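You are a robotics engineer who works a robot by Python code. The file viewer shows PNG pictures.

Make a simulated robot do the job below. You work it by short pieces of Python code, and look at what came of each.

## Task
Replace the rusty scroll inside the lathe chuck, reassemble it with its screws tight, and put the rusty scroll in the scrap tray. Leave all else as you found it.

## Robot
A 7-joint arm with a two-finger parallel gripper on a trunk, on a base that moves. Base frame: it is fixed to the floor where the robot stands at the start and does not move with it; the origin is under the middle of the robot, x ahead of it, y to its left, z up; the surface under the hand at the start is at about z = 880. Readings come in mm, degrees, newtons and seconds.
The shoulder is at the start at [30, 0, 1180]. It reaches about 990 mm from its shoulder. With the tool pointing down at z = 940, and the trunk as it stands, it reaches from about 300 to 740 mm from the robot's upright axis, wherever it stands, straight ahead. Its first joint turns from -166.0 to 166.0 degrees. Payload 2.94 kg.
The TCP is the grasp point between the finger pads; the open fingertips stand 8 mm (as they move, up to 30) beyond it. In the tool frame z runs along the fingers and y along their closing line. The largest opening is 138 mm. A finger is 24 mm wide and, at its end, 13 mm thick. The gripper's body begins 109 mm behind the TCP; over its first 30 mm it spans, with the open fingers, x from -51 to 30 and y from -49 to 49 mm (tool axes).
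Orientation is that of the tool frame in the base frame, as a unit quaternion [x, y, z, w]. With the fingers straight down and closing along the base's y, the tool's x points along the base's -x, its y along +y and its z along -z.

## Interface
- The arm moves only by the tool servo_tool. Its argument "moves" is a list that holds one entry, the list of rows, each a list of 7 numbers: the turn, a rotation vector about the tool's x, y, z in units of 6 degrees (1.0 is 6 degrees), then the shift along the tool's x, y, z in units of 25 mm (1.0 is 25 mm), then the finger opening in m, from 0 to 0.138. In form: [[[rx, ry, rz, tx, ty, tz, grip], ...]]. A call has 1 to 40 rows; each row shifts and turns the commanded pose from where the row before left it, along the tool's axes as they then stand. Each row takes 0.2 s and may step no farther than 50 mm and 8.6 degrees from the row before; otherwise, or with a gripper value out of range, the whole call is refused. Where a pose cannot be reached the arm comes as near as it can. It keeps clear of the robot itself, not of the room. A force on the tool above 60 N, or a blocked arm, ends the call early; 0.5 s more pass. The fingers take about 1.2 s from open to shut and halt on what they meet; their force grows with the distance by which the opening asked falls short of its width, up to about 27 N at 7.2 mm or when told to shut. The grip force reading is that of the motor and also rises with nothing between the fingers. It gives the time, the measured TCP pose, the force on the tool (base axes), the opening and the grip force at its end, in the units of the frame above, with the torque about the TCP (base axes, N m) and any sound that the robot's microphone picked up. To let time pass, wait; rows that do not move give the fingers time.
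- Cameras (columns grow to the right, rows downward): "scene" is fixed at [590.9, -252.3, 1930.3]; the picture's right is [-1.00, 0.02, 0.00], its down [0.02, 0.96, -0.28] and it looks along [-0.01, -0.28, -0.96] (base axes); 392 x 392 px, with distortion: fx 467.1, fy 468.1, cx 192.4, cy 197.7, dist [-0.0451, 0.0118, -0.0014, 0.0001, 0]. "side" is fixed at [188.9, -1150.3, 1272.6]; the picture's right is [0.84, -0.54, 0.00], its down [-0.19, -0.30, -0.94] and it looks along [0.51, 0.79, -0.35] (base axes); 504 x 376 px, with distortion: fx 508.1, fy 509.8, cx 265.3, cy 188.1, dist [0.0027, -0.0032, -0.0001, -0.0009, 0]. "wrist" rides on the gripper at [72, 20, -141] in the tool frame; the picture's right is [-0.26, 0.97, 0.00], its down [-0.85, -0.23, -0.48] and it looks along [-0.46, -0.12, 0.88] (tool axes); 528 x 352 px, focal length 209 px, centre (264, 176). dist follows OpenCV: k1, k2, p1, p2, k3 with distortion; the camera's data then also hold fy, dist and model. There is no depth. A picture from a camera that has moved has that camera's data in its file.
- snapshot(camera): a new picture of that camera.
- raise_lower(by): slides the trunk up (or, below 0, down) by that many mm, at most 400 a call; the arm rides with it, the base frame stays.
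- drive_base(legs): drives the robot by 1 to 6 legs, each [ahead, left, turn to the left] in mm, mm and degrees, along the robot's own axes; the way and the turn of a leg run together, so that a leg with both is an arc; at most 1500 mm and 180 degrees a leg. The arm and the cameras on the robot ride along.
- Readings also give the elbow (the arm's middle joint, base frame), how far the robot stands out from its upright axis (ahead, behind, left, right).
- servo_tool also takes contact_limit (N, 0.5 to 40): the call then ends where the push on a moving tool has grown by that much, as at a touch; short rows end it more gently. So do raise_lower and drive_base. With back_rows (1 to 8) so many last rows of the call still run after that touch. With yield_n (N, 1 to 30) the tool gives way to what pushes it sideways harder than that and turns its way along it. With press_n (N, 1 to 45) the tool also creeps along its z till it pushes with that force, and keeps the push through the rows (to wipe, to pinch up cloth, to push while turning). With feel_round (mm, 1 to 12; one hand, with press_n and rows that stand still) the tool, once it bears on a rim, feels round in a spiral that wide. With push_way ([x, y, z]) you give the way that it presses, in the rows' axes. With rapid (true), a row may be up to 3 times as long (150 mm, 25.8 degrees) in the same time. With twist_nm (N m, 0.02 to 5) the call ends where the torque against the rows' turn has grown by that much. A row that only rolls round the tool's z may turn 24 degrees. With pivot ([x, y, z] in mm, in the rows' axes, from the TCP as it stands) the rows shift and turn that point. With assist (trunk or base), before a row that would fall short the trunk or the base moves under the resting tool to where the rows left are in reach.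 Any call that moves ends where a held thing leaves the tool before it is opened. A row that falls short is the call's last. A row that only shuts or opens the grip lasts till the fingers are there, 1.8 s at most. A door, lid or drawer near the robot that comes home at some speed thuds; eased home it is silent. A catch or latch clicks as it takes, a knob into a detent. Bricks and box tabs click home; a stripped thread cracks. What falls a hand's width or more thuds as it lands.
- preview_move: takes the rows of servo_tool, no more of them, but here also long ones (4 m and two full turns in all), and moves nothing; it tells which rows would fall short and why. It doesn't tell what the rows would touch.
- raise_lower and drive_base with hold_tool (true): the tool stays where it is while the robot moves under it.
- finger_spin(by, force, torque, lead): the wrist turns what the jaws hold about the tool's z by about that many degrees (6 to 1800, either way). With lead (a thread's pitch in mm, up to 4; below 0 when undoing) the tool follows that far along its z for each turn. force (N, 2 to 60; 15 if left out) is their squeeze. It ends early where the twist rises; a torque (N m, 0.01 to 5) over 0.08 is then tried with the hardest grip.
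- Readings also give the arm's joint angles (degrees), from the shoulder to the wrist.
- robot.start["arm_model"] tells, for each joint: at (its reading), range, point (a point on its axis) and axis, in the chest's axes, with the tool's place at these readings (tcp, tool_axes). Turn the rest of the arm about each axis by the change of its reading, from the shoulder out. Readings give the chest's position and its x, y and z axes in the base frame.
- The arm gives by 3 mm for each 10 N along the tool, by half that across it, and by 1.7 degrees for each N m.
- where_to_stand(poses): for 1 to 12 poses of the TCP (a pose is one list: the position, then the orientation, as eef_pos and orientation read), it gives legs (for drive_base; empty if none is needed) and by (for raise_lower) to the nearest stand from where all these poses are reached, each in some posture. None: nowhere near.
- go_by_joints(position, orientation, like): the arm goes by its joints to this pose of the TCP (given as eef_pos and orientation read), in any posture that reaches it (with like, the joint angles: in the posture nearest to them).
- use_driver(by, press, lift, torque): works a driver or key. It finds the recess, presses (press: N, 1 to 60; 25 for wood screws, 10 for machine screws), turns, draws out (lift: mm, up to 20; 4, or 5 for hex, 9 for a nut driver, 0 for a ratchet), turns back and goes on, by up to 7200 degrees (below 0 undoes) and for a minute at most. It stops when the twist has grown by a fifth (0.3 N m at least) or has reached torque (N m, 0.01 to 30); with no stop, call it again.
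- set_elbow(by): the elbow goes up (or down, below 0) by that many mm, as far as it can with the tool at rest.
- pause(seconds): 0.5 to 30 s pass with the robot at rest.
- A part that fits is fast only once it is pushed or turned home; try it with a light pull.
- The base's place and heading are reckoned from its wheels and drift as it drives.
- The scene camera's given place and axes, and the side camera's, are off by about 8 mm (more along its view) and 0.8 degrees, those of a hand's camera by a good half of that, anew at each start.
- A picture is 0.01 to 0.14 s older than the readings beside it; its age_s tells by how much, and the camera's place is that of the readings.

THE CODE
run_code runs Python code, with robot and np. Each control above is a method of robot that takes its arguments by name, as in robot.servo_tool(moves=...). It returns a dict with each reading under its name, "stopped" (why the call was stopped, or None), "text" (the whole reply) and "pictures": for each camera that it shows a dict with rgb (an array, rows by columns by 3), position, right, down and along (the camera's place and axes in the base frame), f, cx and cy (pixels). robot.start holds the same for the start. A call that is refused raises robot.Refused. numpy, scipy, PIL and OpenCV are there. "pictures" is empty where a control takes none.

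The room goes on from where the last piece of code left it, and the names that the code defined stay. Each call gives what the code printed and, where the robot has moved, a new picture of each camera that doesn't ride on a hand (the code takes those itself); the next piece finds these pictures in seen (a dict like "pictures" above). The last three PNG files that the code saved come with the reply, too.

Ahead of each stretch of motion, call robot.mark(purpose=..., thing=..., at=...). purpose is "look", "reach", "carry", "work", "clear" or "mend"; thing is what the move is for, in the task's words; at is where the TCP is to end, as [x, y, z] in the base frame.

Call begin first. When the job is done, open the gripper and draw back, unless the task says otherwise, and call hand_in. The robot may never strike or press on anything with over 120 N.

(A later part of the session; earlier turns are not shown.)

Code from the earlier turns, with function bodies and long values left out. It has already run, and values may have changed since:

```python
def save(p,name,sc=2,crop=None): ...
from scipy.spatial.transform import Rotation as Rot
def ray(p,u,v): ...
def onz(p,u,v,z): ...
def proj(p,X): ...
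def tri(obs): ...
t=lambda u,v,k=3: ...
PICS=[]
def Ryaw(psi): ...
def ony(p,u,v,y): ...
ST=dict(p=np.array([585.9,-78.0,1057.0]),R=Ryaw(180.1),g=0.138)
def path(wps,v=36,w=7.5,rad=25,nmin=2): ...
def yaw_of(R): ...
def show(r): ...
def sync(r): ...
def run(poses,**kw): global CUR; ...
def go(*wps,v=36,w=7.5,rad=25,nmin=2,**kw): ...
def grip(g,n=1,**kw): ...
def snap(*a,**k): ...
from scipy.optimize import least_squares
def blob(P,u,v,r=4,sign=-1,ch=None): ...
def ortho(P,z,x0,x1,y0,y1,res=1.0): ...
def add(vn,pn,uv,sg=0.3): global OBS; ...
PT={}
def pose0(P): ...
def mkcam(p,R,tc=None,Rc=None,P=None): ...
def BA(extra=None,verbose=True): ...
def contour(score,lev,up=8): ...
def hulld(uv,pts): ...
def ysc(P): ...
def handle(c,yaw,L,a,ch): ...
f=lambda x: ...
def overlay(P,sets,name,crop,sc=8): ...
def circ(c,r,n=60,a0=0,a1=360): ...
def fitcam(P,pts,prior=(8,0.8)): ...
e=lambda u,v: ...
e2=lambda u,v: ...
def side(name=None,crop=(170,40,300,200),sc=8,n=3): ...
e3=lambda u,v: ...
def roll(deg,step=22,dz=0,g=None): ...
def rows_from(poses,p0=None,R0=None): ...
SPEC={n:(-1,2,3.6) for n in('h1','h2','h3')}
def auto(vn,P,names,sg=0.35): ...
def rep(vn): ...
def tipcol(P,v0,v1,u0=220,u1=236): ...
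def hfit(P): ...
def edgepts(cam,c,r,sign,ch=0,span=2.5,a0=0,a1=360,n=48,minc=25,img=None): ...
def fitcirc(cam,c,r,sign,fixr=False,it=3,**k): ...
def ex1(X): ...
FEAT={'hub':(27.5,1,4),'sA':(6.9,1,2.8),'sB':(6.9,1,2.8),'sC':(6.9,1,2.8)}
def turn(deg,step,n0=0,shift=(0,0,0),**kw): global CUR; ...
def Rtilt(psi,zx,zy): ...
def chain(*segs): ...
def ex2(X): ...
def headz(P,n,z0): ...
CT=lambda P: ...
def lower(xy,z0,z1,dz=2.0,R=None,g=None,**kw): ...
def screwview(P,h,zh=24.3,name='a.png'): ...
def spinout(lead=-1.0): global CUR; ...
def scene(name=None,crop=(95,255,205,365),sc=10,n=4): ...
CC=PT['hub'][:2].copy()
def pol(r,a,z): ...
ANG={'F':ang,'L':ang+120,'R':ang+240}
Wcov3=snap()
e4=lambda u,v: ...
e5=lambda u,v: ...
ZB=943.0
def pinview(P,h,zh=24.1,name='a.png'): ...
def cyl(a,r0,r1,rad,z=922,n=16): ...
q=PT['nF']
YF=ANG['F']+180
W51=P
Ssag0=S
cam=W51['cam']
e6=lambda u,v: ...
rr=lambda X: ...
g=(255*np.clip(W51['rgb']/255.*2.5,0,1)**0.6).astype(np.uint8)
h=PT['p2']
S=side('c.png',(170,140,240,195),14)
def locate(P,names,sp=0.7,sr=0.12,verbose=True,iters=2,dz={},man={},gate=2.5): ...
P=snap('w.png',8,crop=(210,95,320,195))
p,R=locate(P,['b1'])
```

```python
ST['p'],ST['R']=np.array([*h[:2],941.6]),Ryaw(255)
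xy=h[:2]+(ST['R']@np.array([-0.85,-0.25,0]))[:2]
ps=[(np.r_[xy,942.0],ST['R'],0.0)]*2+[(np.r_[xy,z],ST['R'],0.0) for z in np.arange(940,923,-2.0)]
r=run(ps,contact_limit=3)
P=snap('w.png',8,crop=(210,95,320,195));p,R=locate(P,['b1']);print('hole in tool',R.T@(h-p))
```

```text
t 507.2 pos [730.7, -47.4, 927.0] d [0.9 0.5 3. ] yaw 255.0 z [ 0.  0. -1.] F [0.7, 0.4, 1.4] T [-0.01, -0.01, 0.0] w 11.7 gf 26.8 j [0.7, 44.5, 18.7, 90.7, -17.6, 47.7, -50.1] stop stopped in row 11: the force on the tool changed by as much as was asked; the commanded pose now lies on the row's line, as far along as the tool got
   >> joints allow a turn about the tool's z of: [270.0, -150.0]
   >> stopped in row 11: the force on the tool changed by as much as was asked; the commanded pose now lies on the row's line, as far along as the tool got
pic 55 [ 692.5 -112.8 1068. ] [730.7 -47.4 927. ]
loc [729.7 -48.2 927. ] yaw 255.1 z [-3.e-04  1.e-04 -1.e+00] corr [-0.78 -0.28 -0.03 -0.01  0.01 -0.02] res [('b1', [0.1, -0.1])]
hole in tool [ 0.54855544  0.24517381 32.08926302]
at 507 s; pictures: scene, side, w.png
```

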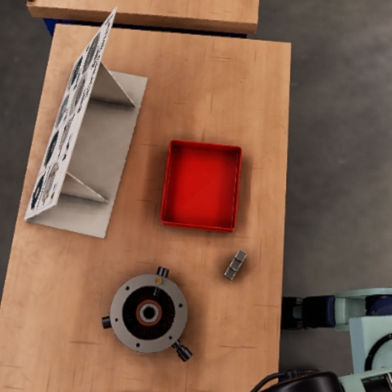

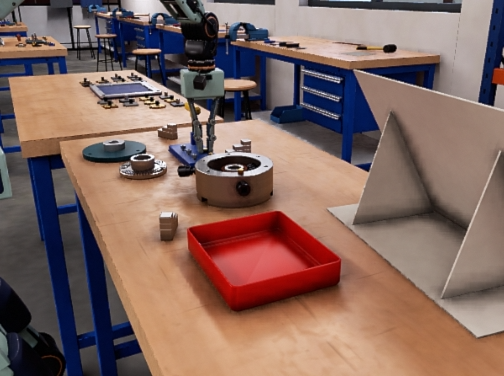

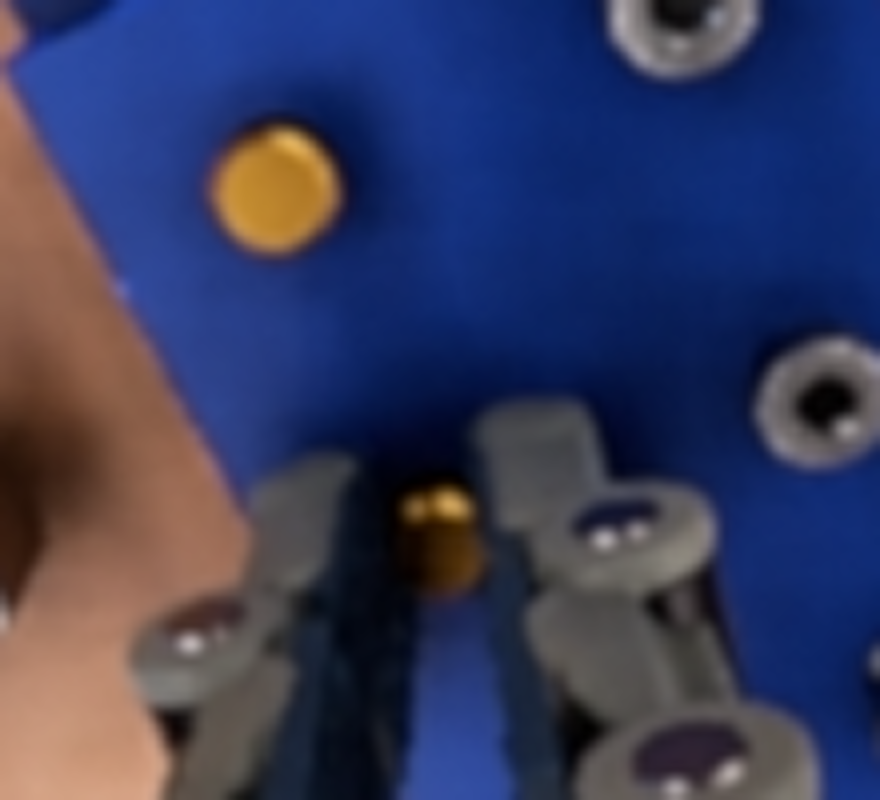

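```python
robot.mark(purpose="clear",thing="pinion pin 2",at=[729.4,-48.6,970])
ST['p'],ST['R']=np.array([729.8,-48.0,927.2]),Ryaw(255)
r=grip(21)
q=PT['nR']
robot.mark(purpose="reach",thing="pinion pin 3",at=[*q[:2].round(1),975])
r=go(([729.4,-52,975],None,None),([715,-120,1010],254,None),([*q[:2],1012],ANG['R'],22),([*q[:2],990],None,None),v=30,rad=12)
P=snap('w.png',3);p,R=locate(P,['boss','tA','tC','oF','oL']);print(R.T@(q-p))
def pinhead(P,z,xy):
    im=P['rgb'].astype(float);sc=im[:,:,0]-im[:,:,2]
    return fitcirc(P['cam'],[*xy,z],6.2,1,span=2.5,img=sc,minc=15)
print(pinhead(P,952.3,q[:2]))
```

```text
t 507.8 pos [730.6, -47.5, 926.9] d [ 0.8  0.5 -0.3] yaw 255.0 z [-0.002 -0.001 -1.   ] F [-0.8, 0.7, 0.4] T [-0.02, 0.01, -0.01] w 21.0 gf 0.0 j [0.7, 44.5, 18.7, 90.7, -17.6, 47.7, -50.1] stop None
   >> mean force: [-0.21, 0.01, 0.32]
   >> joints allow a turn about the tool's z of: [270.0, -150.0]
t 511.1 pos [657.0, -355.5, 989.6] d [ 2.  -0.8 -0.4] yaw 251.3 z [-0.003  0.    -1.   ] F [-0.2, 0.1, -0.2] T [0.0, 0.01, 0.0] w 21.0 gf 0.2 j [35.2, 31.7, 16.7, 100.8, -11.5, 49.2, -84.5] stop None
   >> joints allow a turn about the tool's z of: [310.0, -120.0]
pic 56 [ 614.7 -417.5 1131. ] [ 657.  -355.5  989.6]
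loc [ 656.7 -354.8  989.8] yaw 251.2 z [-2.4e-03  9.0e-04 -1.0e+00] corr [-0.05  0.77  0.06  0.04  0.01 -0.01] res [('boss', [-0.2, -0.7]), ('tA', [-0.2, 0.0]), ('tC', [1.0, 0.1]), ('oF', [-0.2, 0.1]), ('oL', [0.2, 0.4])]
[ 0.38815501  1.524992   37.52191696]
(array([ 654.58455075, -355.08257839,  952.3       ]), np.float64(5.866188276473451), np.float64(0.16304059957554973), 48)
at 511 s; pictures: scene, side, w.png
```

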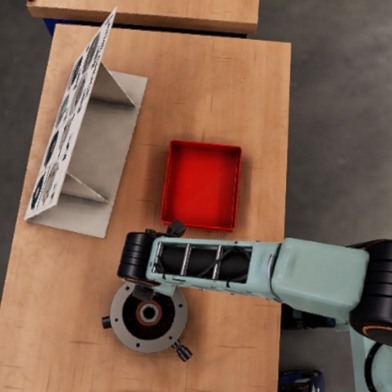

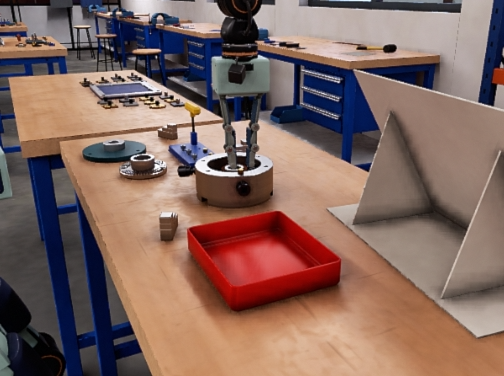

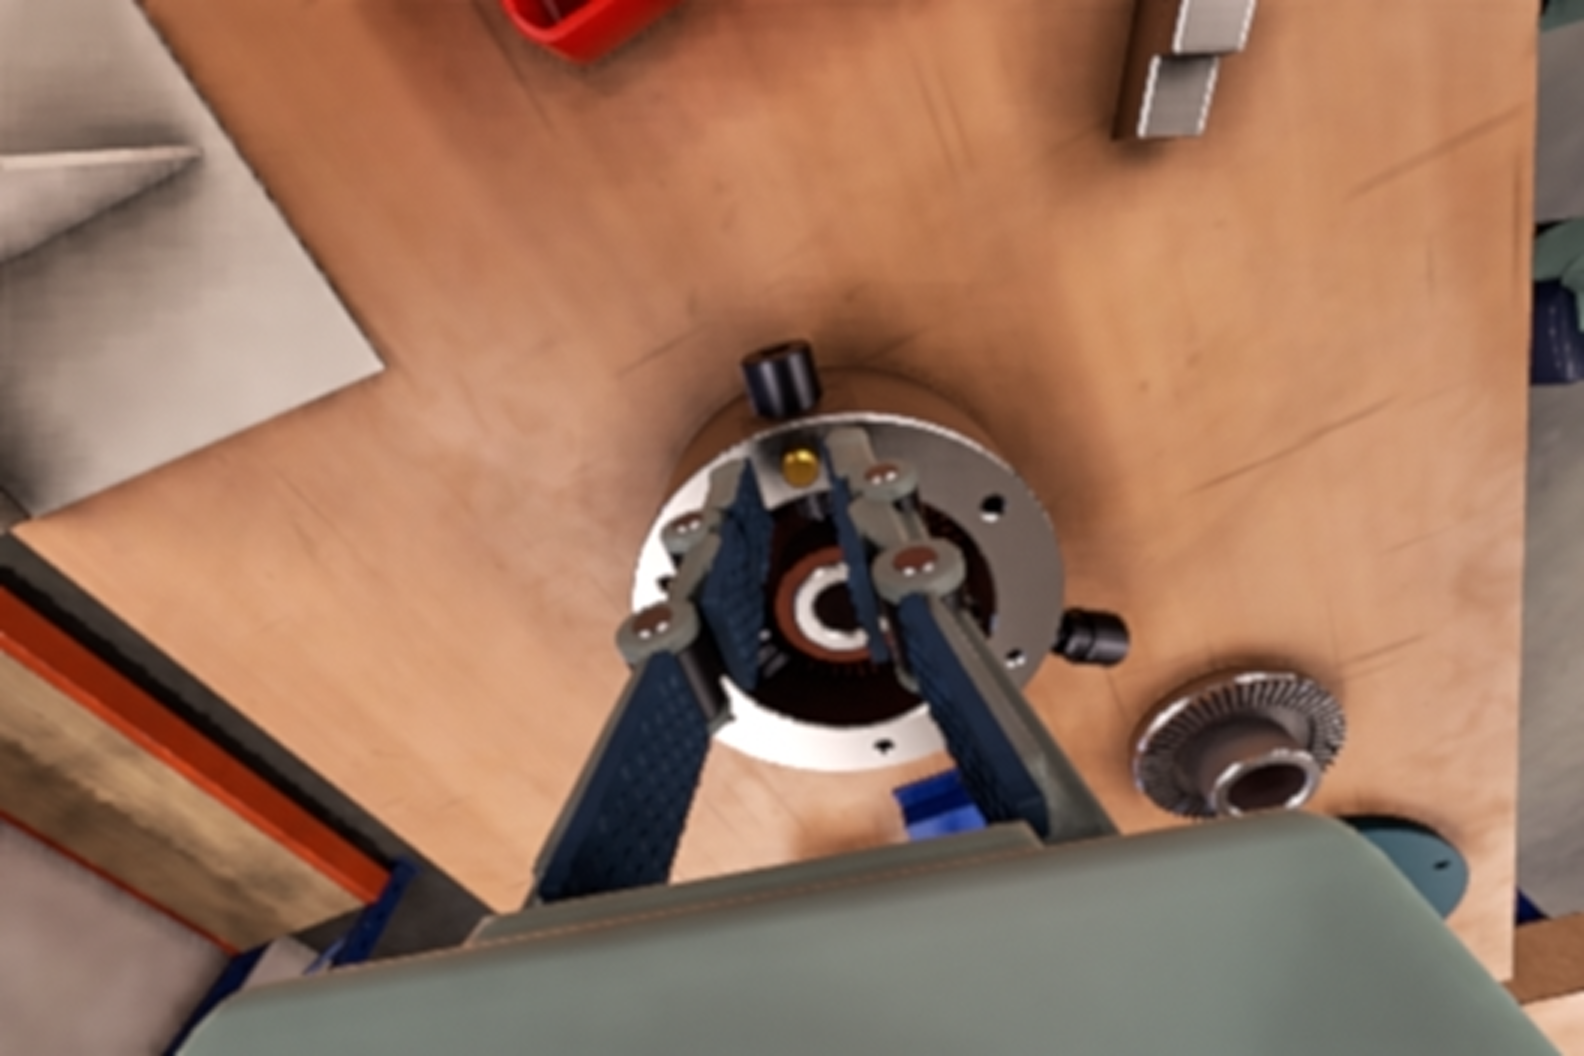

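```python
W56=P;p56,R56=p,R
W53=PICS[53];locate(W53,['b1'],man={'p2':(245+464/24-.5,135+362/24-.5)},verbose=False);locate(Wcov3,['b2'])
c1_=fitcirc(Wcov3['cam'],[554.5,124.5,907.5],27.5,1,span=4);c2_=fitcirc(W53['cam'],[554.5,124.5,907.5],27.5,1,span=5);print(c1_,c2_)
print('hub',tri([(Wcov3['cam'],*proj(Wcov3['cam'],c1_[0])[0]),(W53['cam'],*proj(W53['cam'],c2_[0])[0])]))
print('holeC',onz(W53['cam'],*blob(W53,*t(1260,544),r=5,ch=1),892),'holeB',onz(W53['cam'],*blob(W53,*t(1366,716),r=4,ch=1),892),'holeA',onz(Wcov3['cam'],*blob(Wcov3,*t(679,264),r=8,ch=1),892))
PT['chub']=np.array([*c1_[0][:2],907.5]);FEAT['chub']=FEAT['hub']
for k in'ABC': PT['c'+k]=np.r_[PT['chub'][:2]+PT['s'+k][:2]-CC,892];SPEC['c'+k]=(-1,1,4.5);print(k,PT['c'+k].round(1))
```

```text
loc [554.6 123.2 924.1] yaw 180.0 z [-1.3e-03  7.0e-04 -1.0e+00] corr [-0.18 -0.28 -0.12 -0.    0.01 -0.03] res [('b2', [-0.1, -0.0])]
(array([554.53759576, 123.61325939, 907.5       ]), np.float64(27.329390910436206), np.float64(0.14308311062872292), 48) (array([552.69554311, 127.20108717, 907.5       ]), np.float64(27.914779253985024), np.float64(0.37202901624100804), 48)
hub (array([554. , 124.1, 909.5]), [0.4, 0.4])
holeC [598.7610657   73.34863587 892.        ] holeB [575.19080452 188.80189084 892.        ] holeA [487.96179578 110.65646539 892.        ]
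A [488.4 110.3 892. ]
B [576.2 187.6 892. ]
C [599.1  73.  892. ]
at 511 s; pictures: none, as the robot has not moved
```

```python
ST['p']=ST['p']+0.5*(p56-ST['p'])
r=go(([654.8,-354.9,975.5],ANG['R'],20),v=6)
r=grip(0)
P=snap();p,R=locate(P,['boss','tA','oL']);print(R.T@(q-p));WpinR=P
h=PT['cC']
robot.mark(purpose="carry",thing="pinion pin 3",at=[*h[:2].round(1),925])
r=run(chain(lambda:path([([654.8,-354.9,1000],None,None)],v=10),lambda:path([([654.8,-354.9,1022],None,None),([605,40,1005],245,None),([*h[:2],985],243,None),([*h[:2],948],243,None)],v=32,rad=12)))
P=snap('b.png',3);p,R=locate(P,['chub','cA','cB','b2']);print('hole in tool',R.T@(h-p))
pinview(P,h)
```

```text
t 512.2 pos [654.4, -354.9, 976.2] d [-0.4  0.   0.7] yaw 251.4 z [-0.003 -0.002 -1.   ] F [0.2, 0.0, -0.4] T [0.01, 0.01, 0.01] w 21.0 gf 0.0 j [35.0, 32.7, 16.3, 101.9, -12.0, 47.1, -84.1] stop None
   >> joints allow a turn about the tool's z of: [310.0, -120.0]
t 513.0 pos [654.7, -355.0, 976.0] d [-0.1 -0.1  0.5] yaw 251.3 z [-0.003 -0.002 -1.   ] F [1.3, 0.4, 0.7] T [-0.03, 0.01, -0.01] w 11.7 gf 26.7 j [35.0, 32.7, 16.3, 101.9, -12.1, 47.0, -84.1] stop None
   >> mean force: [0.13, -0.41, 0.33]
   >> joints allow a turn about the tool's z of: [310.0, -120.0]
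pic 57 [ 612.2 -416.1 1116.5] [ 654.7 -355.   976. ]
loc [ 654.5 -354.9  975.9] yaw 251.2 z [-0.0023 -0.0024 -1.    ] corr [ 0.16 -0.04  0.28  0.02  0.03 -0.06] res [('boss', [-0.4, -0.9]), ('tA', [0.1, 0.2]), ('oL', [0.1, 0.3])]
[-0.43475284 -0.46388761 23.60769167]
t 517.9 pos [598.6, 73.2, 950.4] d [-0.5  0.2  2.4] yaw 243.1 z [ 0.001  0.003 -1.   ] F [-1.0, 0.2, -0.7] T [0.01, 0.0, -0.02] w 11.7 gf 26.3 j [-13.9, 32.8, 20.8, 108.8, -16.6, 41.2, -18.8] stop None
   >> joints allow a turn about the tool's z of: [250.0, -190.0]
pic 58 [ 547.8   16.8 1090.9] [598.6  73.2 950.4]
loc [597.6  72.9 948.6] yaw 243.1 z [-0.0016  0.0031 -1.    ] corr [-0.77  0.12 -1.64  0.01  0.08  0.01] res [('chub', [-0.5, -0.4]), ('cA', [0.3, 0.2]), ('b2', [0.4, -0.1])]
hole in tool [-0.6020992  -1.44967515 56.58606683]
at 518 s; pictures: scene, side, b.png, a.png
```

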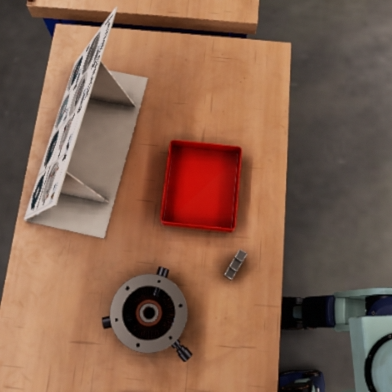

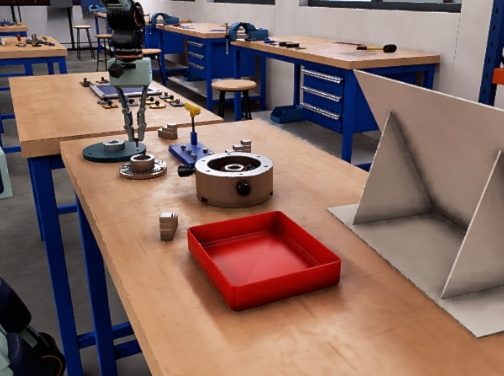

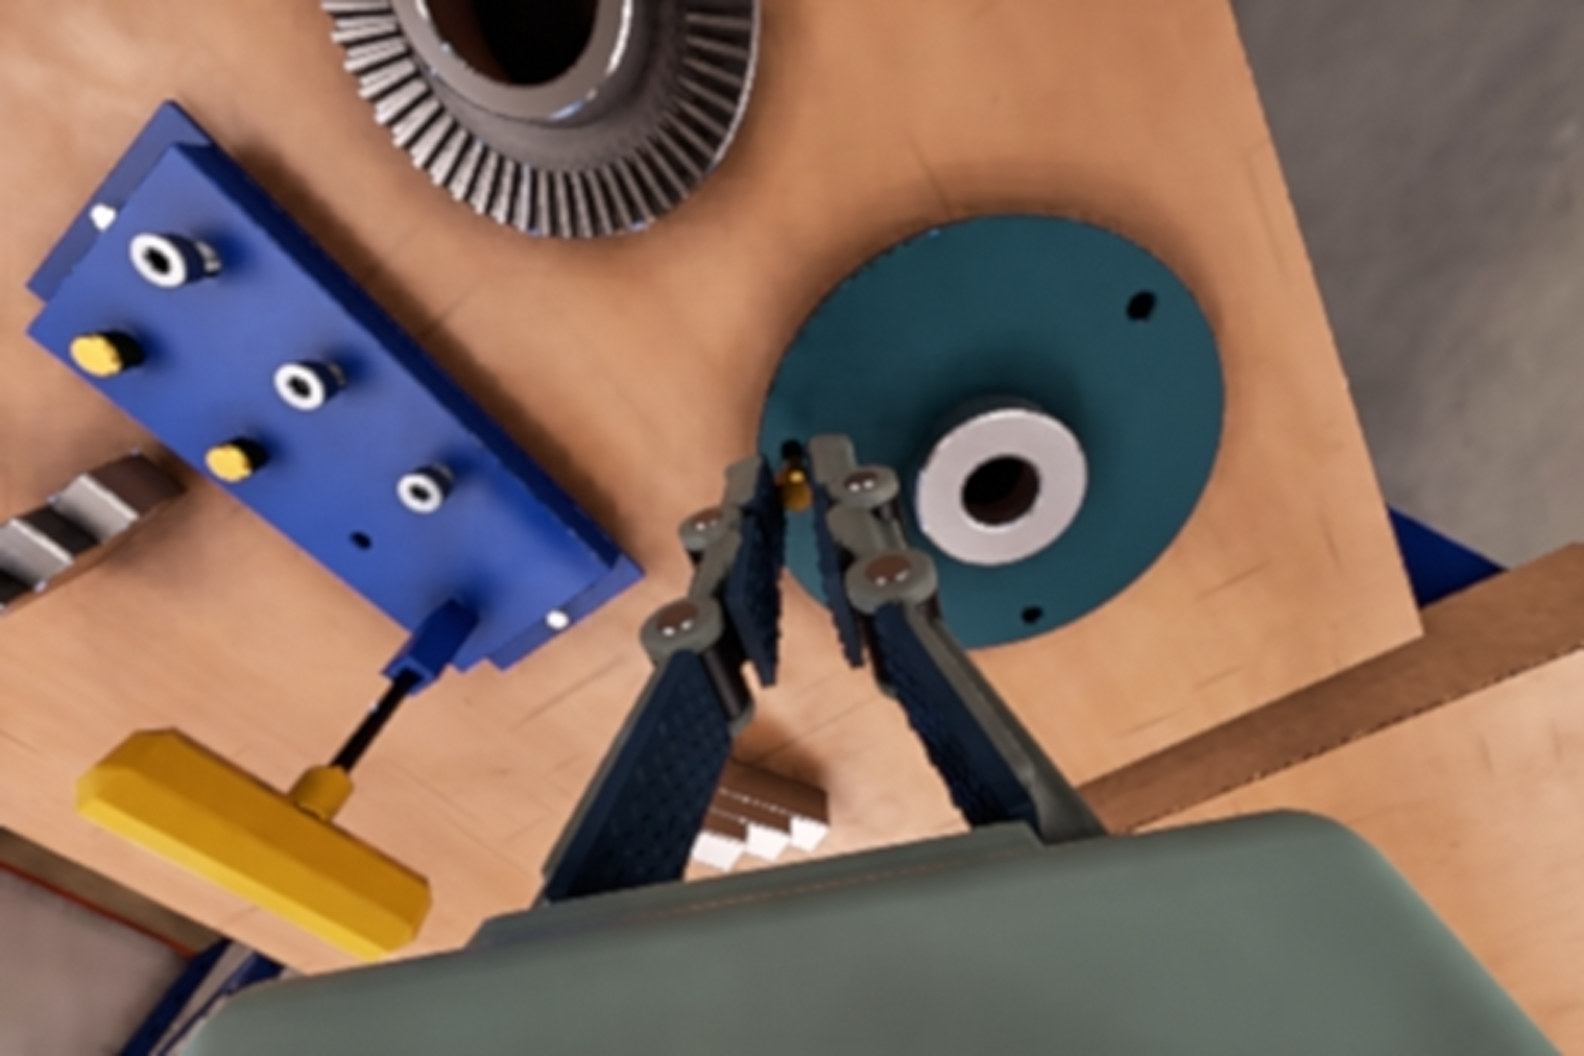

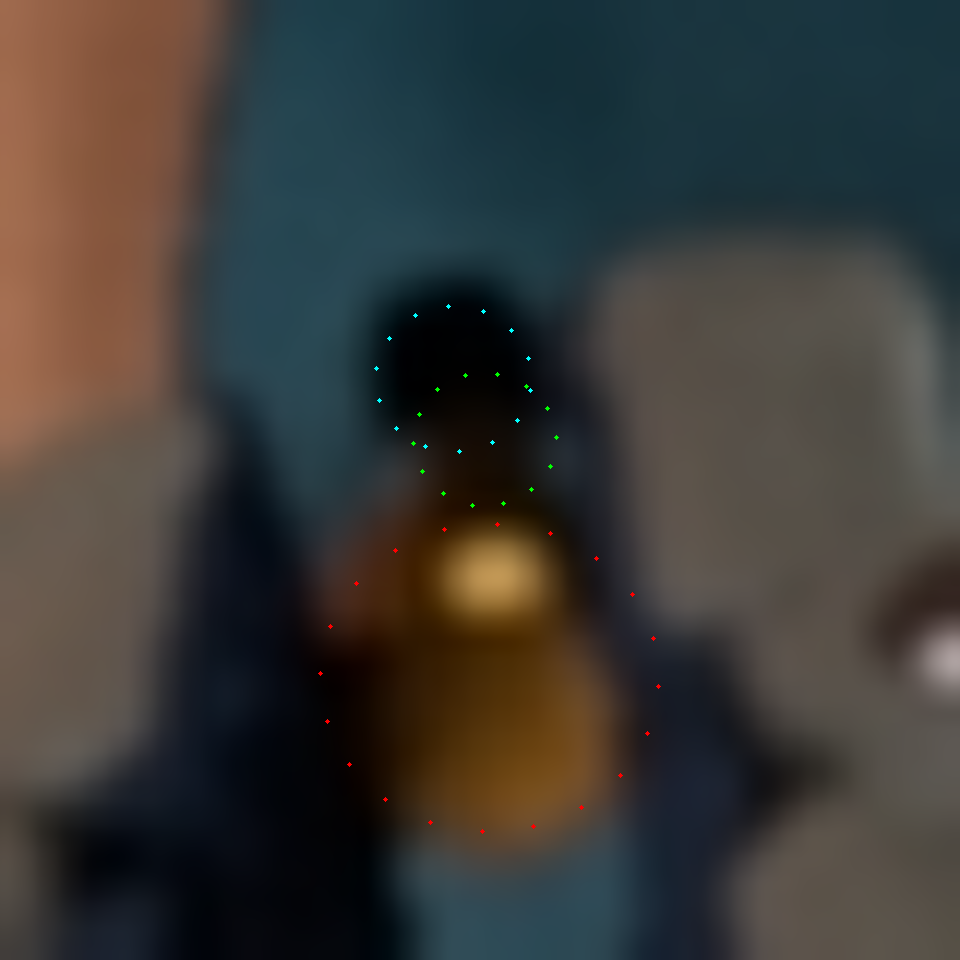

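```python
ST['p']=ST['p']+0.7*(p-ST['p'])
xy=h[:2]+(ST['R']@np.array([0.9,0,0]))[:2]
r=lower(xy,944,920,dz=2.4,contact_limit=3)
P=snap('w.png',8,crop=(210,95,320,195));p,R=locate(P,['chub','cA','cB','b2']);print('hole in tool',R.T@(h-p));Wpark=P
```

```text
t 520.5 pos [599.2, 72.0, 926.0] d [ 0.5 -0.2  6. ] yaw 243.1 z [ 0.001  0.003 -1.   ] F [0.5, 0.5, 0.3] T [-0.03, 0.01, -0.03] w 11.7 gf 26.8 j [-14.7, 35.7, 19.5, 108.9, -17.9, 38.3, -18.1] stop stopped in row 11: the force on the tool changed by as much as was asked; the commanded pose now lies on the row's line, as far along as the tool got
   >> joints allow a turn about the tool's z of: [250.0, -190.0]
   >> stopped in row 11: the force on the tool changed by as much as was asked; the commanded pose now lies on the row's line, as far along as the tool got
pic 59 [ 548.9   15.1 1065.9] [599.2  72.  926. ]
loc [599.2  71.4 924.2] yaw 243.1 z [-0.0016  0.0025 -1.    ] corr [ 0.01  0.05 -1.32 -0.03  0.04  0.  ] res [('chub', [-0.6, -0.4]), ('cA', [0.5, 0.2]), ('cB', [-0.3, -0.1]), ('b2', [0.4, 0.2])]
hole in tool [-1.31323253  0.73643963 32.19569882]
at 520 s; pictures: scene, side, w.png
```

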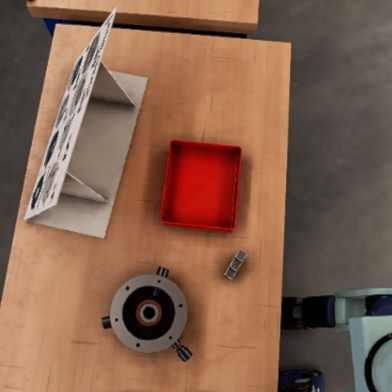

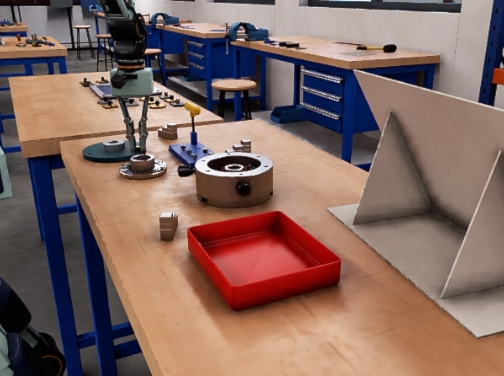

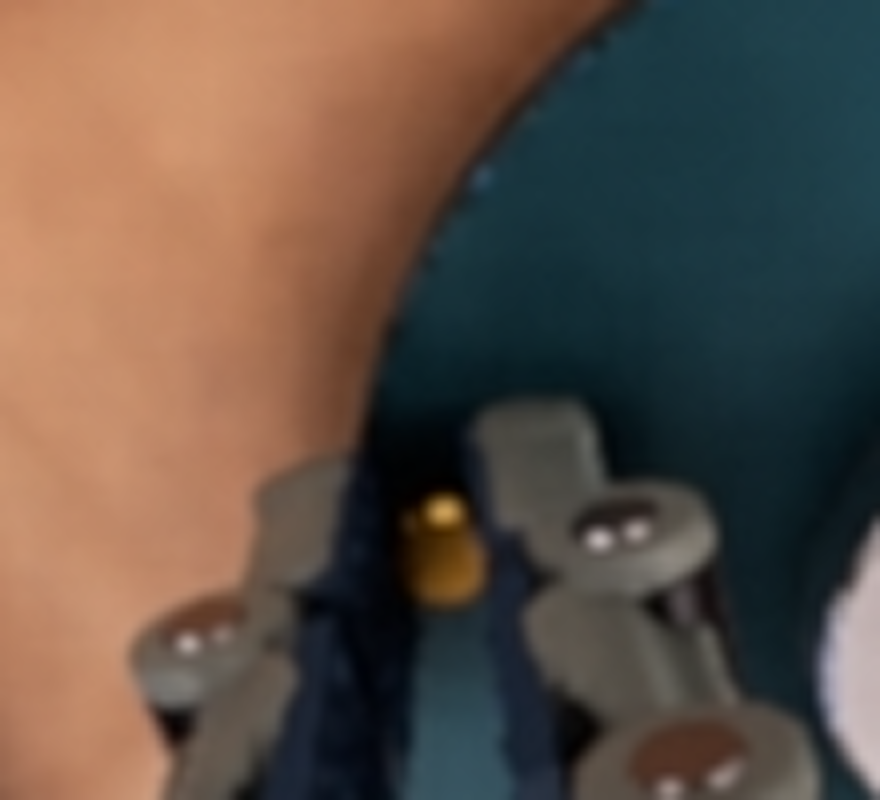

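```python
robot.mark(purpose="clear",thing="pinion pin 3",at=[599,72,965])
PARK=np.array([599.1,71.8,925.3])
ST['p'],ST['R']=PARK.copy(),Ryaw(243)
r=grip(21)
q=pol(94.5,ANG['R'],940)
robot.mark(purpose="reach",thing="pinion 3",at=[*q.round(1)])
r=go(([599,72,975],None,None),([610,-60,1003],246,28),([*q[:2],1003],ANG['R'],35),([*q[:2],968],None,None),v=34,rad=14)
P=snap();p,R=locate(P,['boss','tA','tC','oR','oL']);print(R.T@(q-p))
overlay(P,[proj(P['cam'],cyl(ANG['R'],79.5,99.5,12)),proj(P['cam'],circ([*CC,ZB],80)),proj(P['cam'],circ([*CC,ZB],54.5))],'a.png',(220,110,320,210),10)
```

```text
t 521.1 pos [599.2, 71.9, 926.0] d [0.1 0.1 0.7] yaw 243.1 z [-0.002 -0.001 -1.   ] F [-0.3, -0.2, 0.4] T [0.03, -0.01, -0.01] w 20.1 gf 0.2 j [-15.0, 35.7, 19.4, 108.7, -18.0, 38.7, -17.8] stop None
   >> mean force: [-0.1, 0.01, -0.04]
   >> joints allow a turn about the tool's z of: [250.0, -190.0]
t 525.3 pos [647.3, -379.9, 969.7] d [0.9 0.4 1.7] yaw 251.4 z [ 0.     0.003 -1.   ] F [0.9, 0.3, -0.3] T [0.01, -0.02, 0.01] w 34.9 gf 0.2 j [37.1, 33.9, 15.2, 101.1, -11.5, 46.6, -87.7] stop None
   >> joints allow a turn about the tool's z of: [310.0, -120.0]
pic 60 [ 605.6 -441.  1111.3] [ 647.3 -379.9  969.7]
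loc [ 647.6 -380.1  969.4] yaw 251.3 z [ 0.      0.0011 -1.    ] corr [ 0.16 -0.72 -0.63 -0.03  0.03 -0.05] res [('boss', [-0.1, -0.6]), ('tA', [-0.0, 0.6]), ('oR', [-0.0, -0.2])]
[ 0.59189661  1.10759531 29.43636152]
at 525 s; pictures: scene, side, a.png
```

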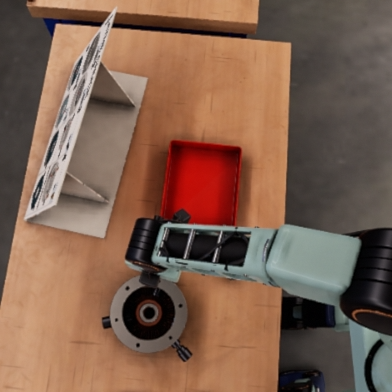

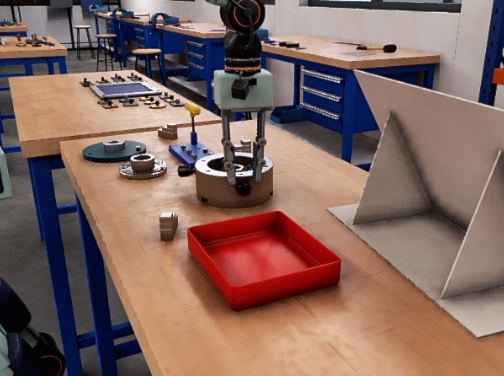

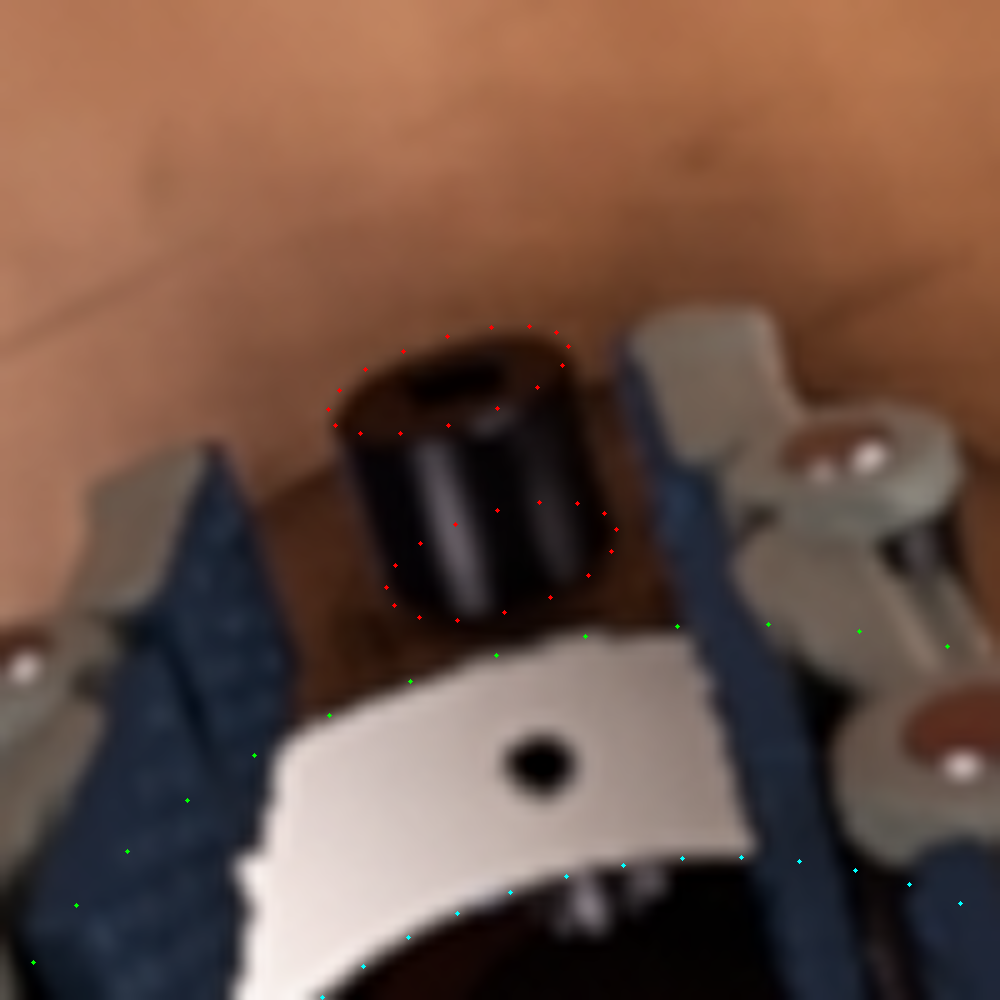

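```python
ST['p']=ST['p']+0.4*(p-ST['p'])
r=go((q,ANG['R'],33),v=9,contact_limit=6)
r=grip(0)
WpgR=snap();p0_,R=locate(WpgR,['boss','tA','oR']);print(R.T@(q-p0_))
robot.mark(purpose="work",thing="pinion 3",at=[*pol(115,ANG['R'],940).round(1)])
r=go((pol(115,ANG['R'],940),None,None),v=4,contact_limit=14)
P=snap();p,R=locate(P,['boss','tA','oR']);print('pulled',np.linalg.norm((p-p0_)[:2]));WpgR1=P
if not r['stopped'] and 19.3<np.linalg.norm((p-p0_)[:2])<22.5:
    robot.mark(purpose="clear",thing="pinion 3",at=[*pol(115,ANG['R'],1000).round(1)])
    r=grip(33)
P=snap();WpgR2=P;g=(255*(P['rgb']/255.)**0.6).astype(np.uint8);save(g,'a.png',8,(210,120,340,260))
```

```text
t 527.1 pos [645.0, -379.6, 941.0] d [-1.4  0.7  1. ] yaw 251.4 z [-0.001  0.004 -1.   ] F [0.6, 0.4, -0.4] T [0.02, 0.01, -0.01] w 33.0 gf 0.1 j [36.7, 36.7, 14.4, 101.9, -12.5, 43.2, -87.2] stop None
   >> joints allow a turn about the tool's z of: [310.0, -120.0]
t 527.9 pos [645.0, -379.6, 941.1] d [-1.4  0.7  1.1] yaw 251.4 z [-0.001  0.004 -1.   ] F [0.1, 0.1, 0.2] T [-0.05, 0.01, 0.05] w 23.9 gf 26.9 j [36.7, 36.7, 14.4, 101.9, -12.5, 43.2, -87.2] stop None
   >> mean force: [0.01, 0.07, 0.19]
   >> joints allow a turn about the tool's z of: [310.0, -120.0]
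pic 61 [ 604.5 -443.9 1081.5] [ 645.  -379.6  941.1]
loc [ 645.8 -381.3  940.8] yaw 251.4 z [-0.0014  0.0022 -1.    ] corr [ 0.17 -0.66 -0.08 -0.01  0.05 -0.06] res [('boss', [-0.3, -0.7]), ('tA', [0.4, 0.5]), ('oR', [-0.2, -0.1])]
[-1.12496048 -0.2083275   0.78573413]
t 529.7 pos [639.7, -399.1, 939.6] d [-0.1  0.6 -0.4] yaw 251.4 z [-0.001  0.004 -1.   ] F [0.0, 0.0, 0.6] T [0.05, 0.04, 0.0] w 23.9 gf 26.7 j [38.9, 37.1, 14.4, 101.2, -12.5, 43.4, -89.5] stop None
   >> joints allow a turn about the tool's z of: [320.0, -120.0]
pic 62 [ 598.5 -462.5 1082.3] [ 639.7 -399.1  939.6]
loc [ 640.1 -399.4  939.8] yaw 251.3 z [-0.0013  0.0022 -1.    ] corr [ 0.03  0.29 -0.75 -0.05  0.05 -0.05] res [('boss', [0.0, -0.9]), ('tA', [-0.4, 0.7]), ('oR', [0.3, -0.0])]
pulled 18.96654344580601
pic 63 [ 598.5 -462.5 1082.3] [ 639.7 -399.1  939.6]
at 530 s; pictures: scene, side, a.png
```

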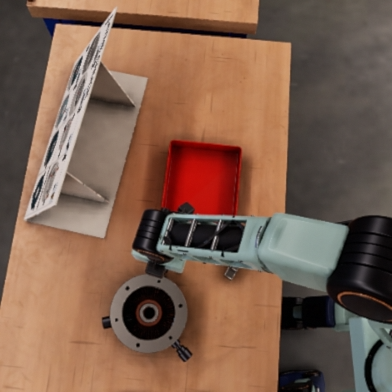

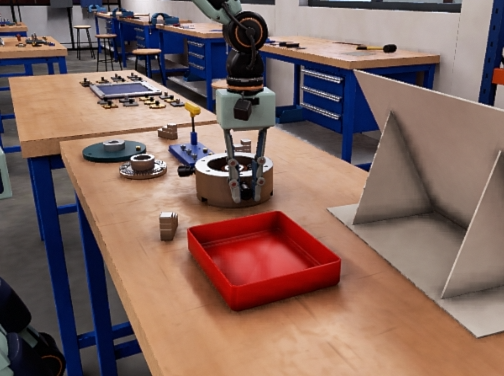

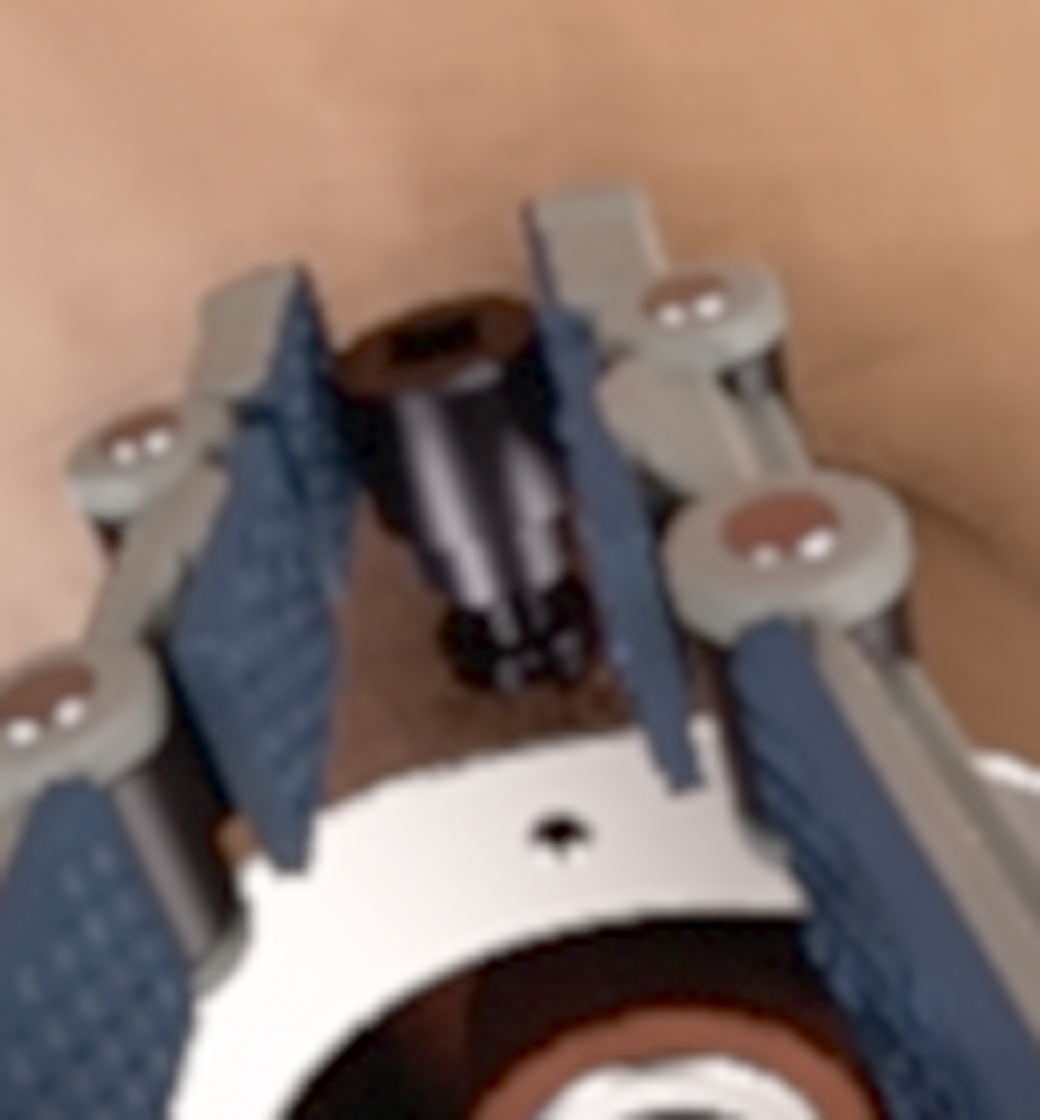

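```python
r=run([(pol(116,ANG['R'],940),ST['R'],0.0),(pol(116,ANG['R'],940),ST['R'],0.0)])
P=snap();p,R=locate(P,['boss','tA','oR']);print('pulled',np.linalg.norm((p-p0_)[:2]));WpgR1=P
robot.mark(purpose="clear",thing="pinion 3",at=[*pol(116,ANG['R'],1000).round(1)])
r=grip(33)
P=snap();WpgR2=P;locate(P,['boss','tA','oR']);g=(255*(P['rgb']/255.)**0.6).astype(np.uint8);save(g,'b.png',8,(210,120,340,260))
q=pol(94.5,ANG['F'],940)
robot.mark(purpose="reach",thing="pinion 2",at=[*q.round(1)])
r=go((pol(116,ANG['R'],998),None,None),([*q[:2],1000],YF+4,35),([*q[:2],968],YF,None),v=28,rad=14)
P=snap();p,R=locate(P,['boss','tB','tC','oF','oL','oR']);print(R.T@(q-p))
overlay(P,[proj(P['cam'],cyl(ANG['F'],79.5,99.5,12)),proj(P['cam'],circ([*CC,ZB],80)),proj(P['cam'],circ([*CC,ZB],54.5))],'a.png',(210,80,330,200),9);save(P,'c.png',3)
```

```text
t 530.2 pos [638.0, -400.2, 941.2] d [-1.5  0.5  1.2] yaw 251.4 z [-0.002  0.003 -1.   ] F [-0.4, 0.2, -0.3] T [0.06, -0.03, -0.01] w 23.9 gf 26.6 j [38.9, 37.1, 14.4, 101.1, -12.5, 43.5, -89.6] stop None
   >> joints allow a turn about the tool's z of: [320.0, -120.0]
pic 64 [ 598.4 -463.1 1081.3] [ 638.  -400.2  941.2]
loc [ 639.7 -400.4  940.2] yaw 251.4 z [-0.0034  0.0011 -1.    ] corr [ 0.79  0.15 -0.58 -0.03  0.04 -0.06] res [('boss', [0.1, -0.6]), ('tA', [-0.5, 0.8]), ('oR', [0.1, -0.1])]
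pulled 20.079866201667684
t 530.8 pos [637.9, -400.3, 941.2] d [-1.6  0.4  1.2] yaw 251.4 z [-0.002  0.003 -1.   ] F [0.2, 1.0, 0.4] T [0.0, 0.01, 0.01] w 32.2 gf 0.1 j [39.0, 37.1, 14.4, 101.1, -12.5, 43.5, -89.6] stop None
   >> mean force: [0.08, -0.43, -0.32]
   >> joints allow a turn about the tool's z of: [320.0, -120.0]
pic 65 [ 598.3 -463.3 1081.2] [ 637.9 -400.3  941.2]
loc [ 639.4 -401.1  940.2] yaw 251.4 z [-0.0032  0.001  -1.    ] corr [ 0.49 -0.36 -0.54 -0.06  0.03 -0.03] res [('boss', [-0.1, -0.9]), ('tA', [0.0, 0.1]), ('oR', [-0.0, 0.2])]
t 533.8 pos [769.4, -270.6, 968.3] d [0.1 1.6 0.3] yaw 191.5 z [-0.004  0.002 -1.   ] F [0.1, 0.0, 0.4] T [-0.01, 0.01, -0.03] w 34.6 gf 0.0 j [12.3, 44.3, 2.8, 80.3, -2.4, 55.6, -20.4] stop None
   >> joints allow a turn about the tool's z of: [230.0, -180.0]
pic 66 [ 694.6 -266.7 1109.4] [ 769.4 -270.6  968.3]
loc [ 768.6 -271.1  968.6] yaw 191.6 z [-0.0037  0.0016 -1.    ] corr [-0.4   0.05  0.41  0.01  0.01  0.12] res [('boss', [-0.2, 0.1]), ('tB', [0.4, -0.5]), ('tC', [-0.1, -0.1]), ('oF', [-0.1, 0.1]), ('oR', [0.0, 0.2])]
[-0.51306396 -1.18853368 28.62406702]
at 534 s; pictures: scene, side, b.png, a.png, c.png
```

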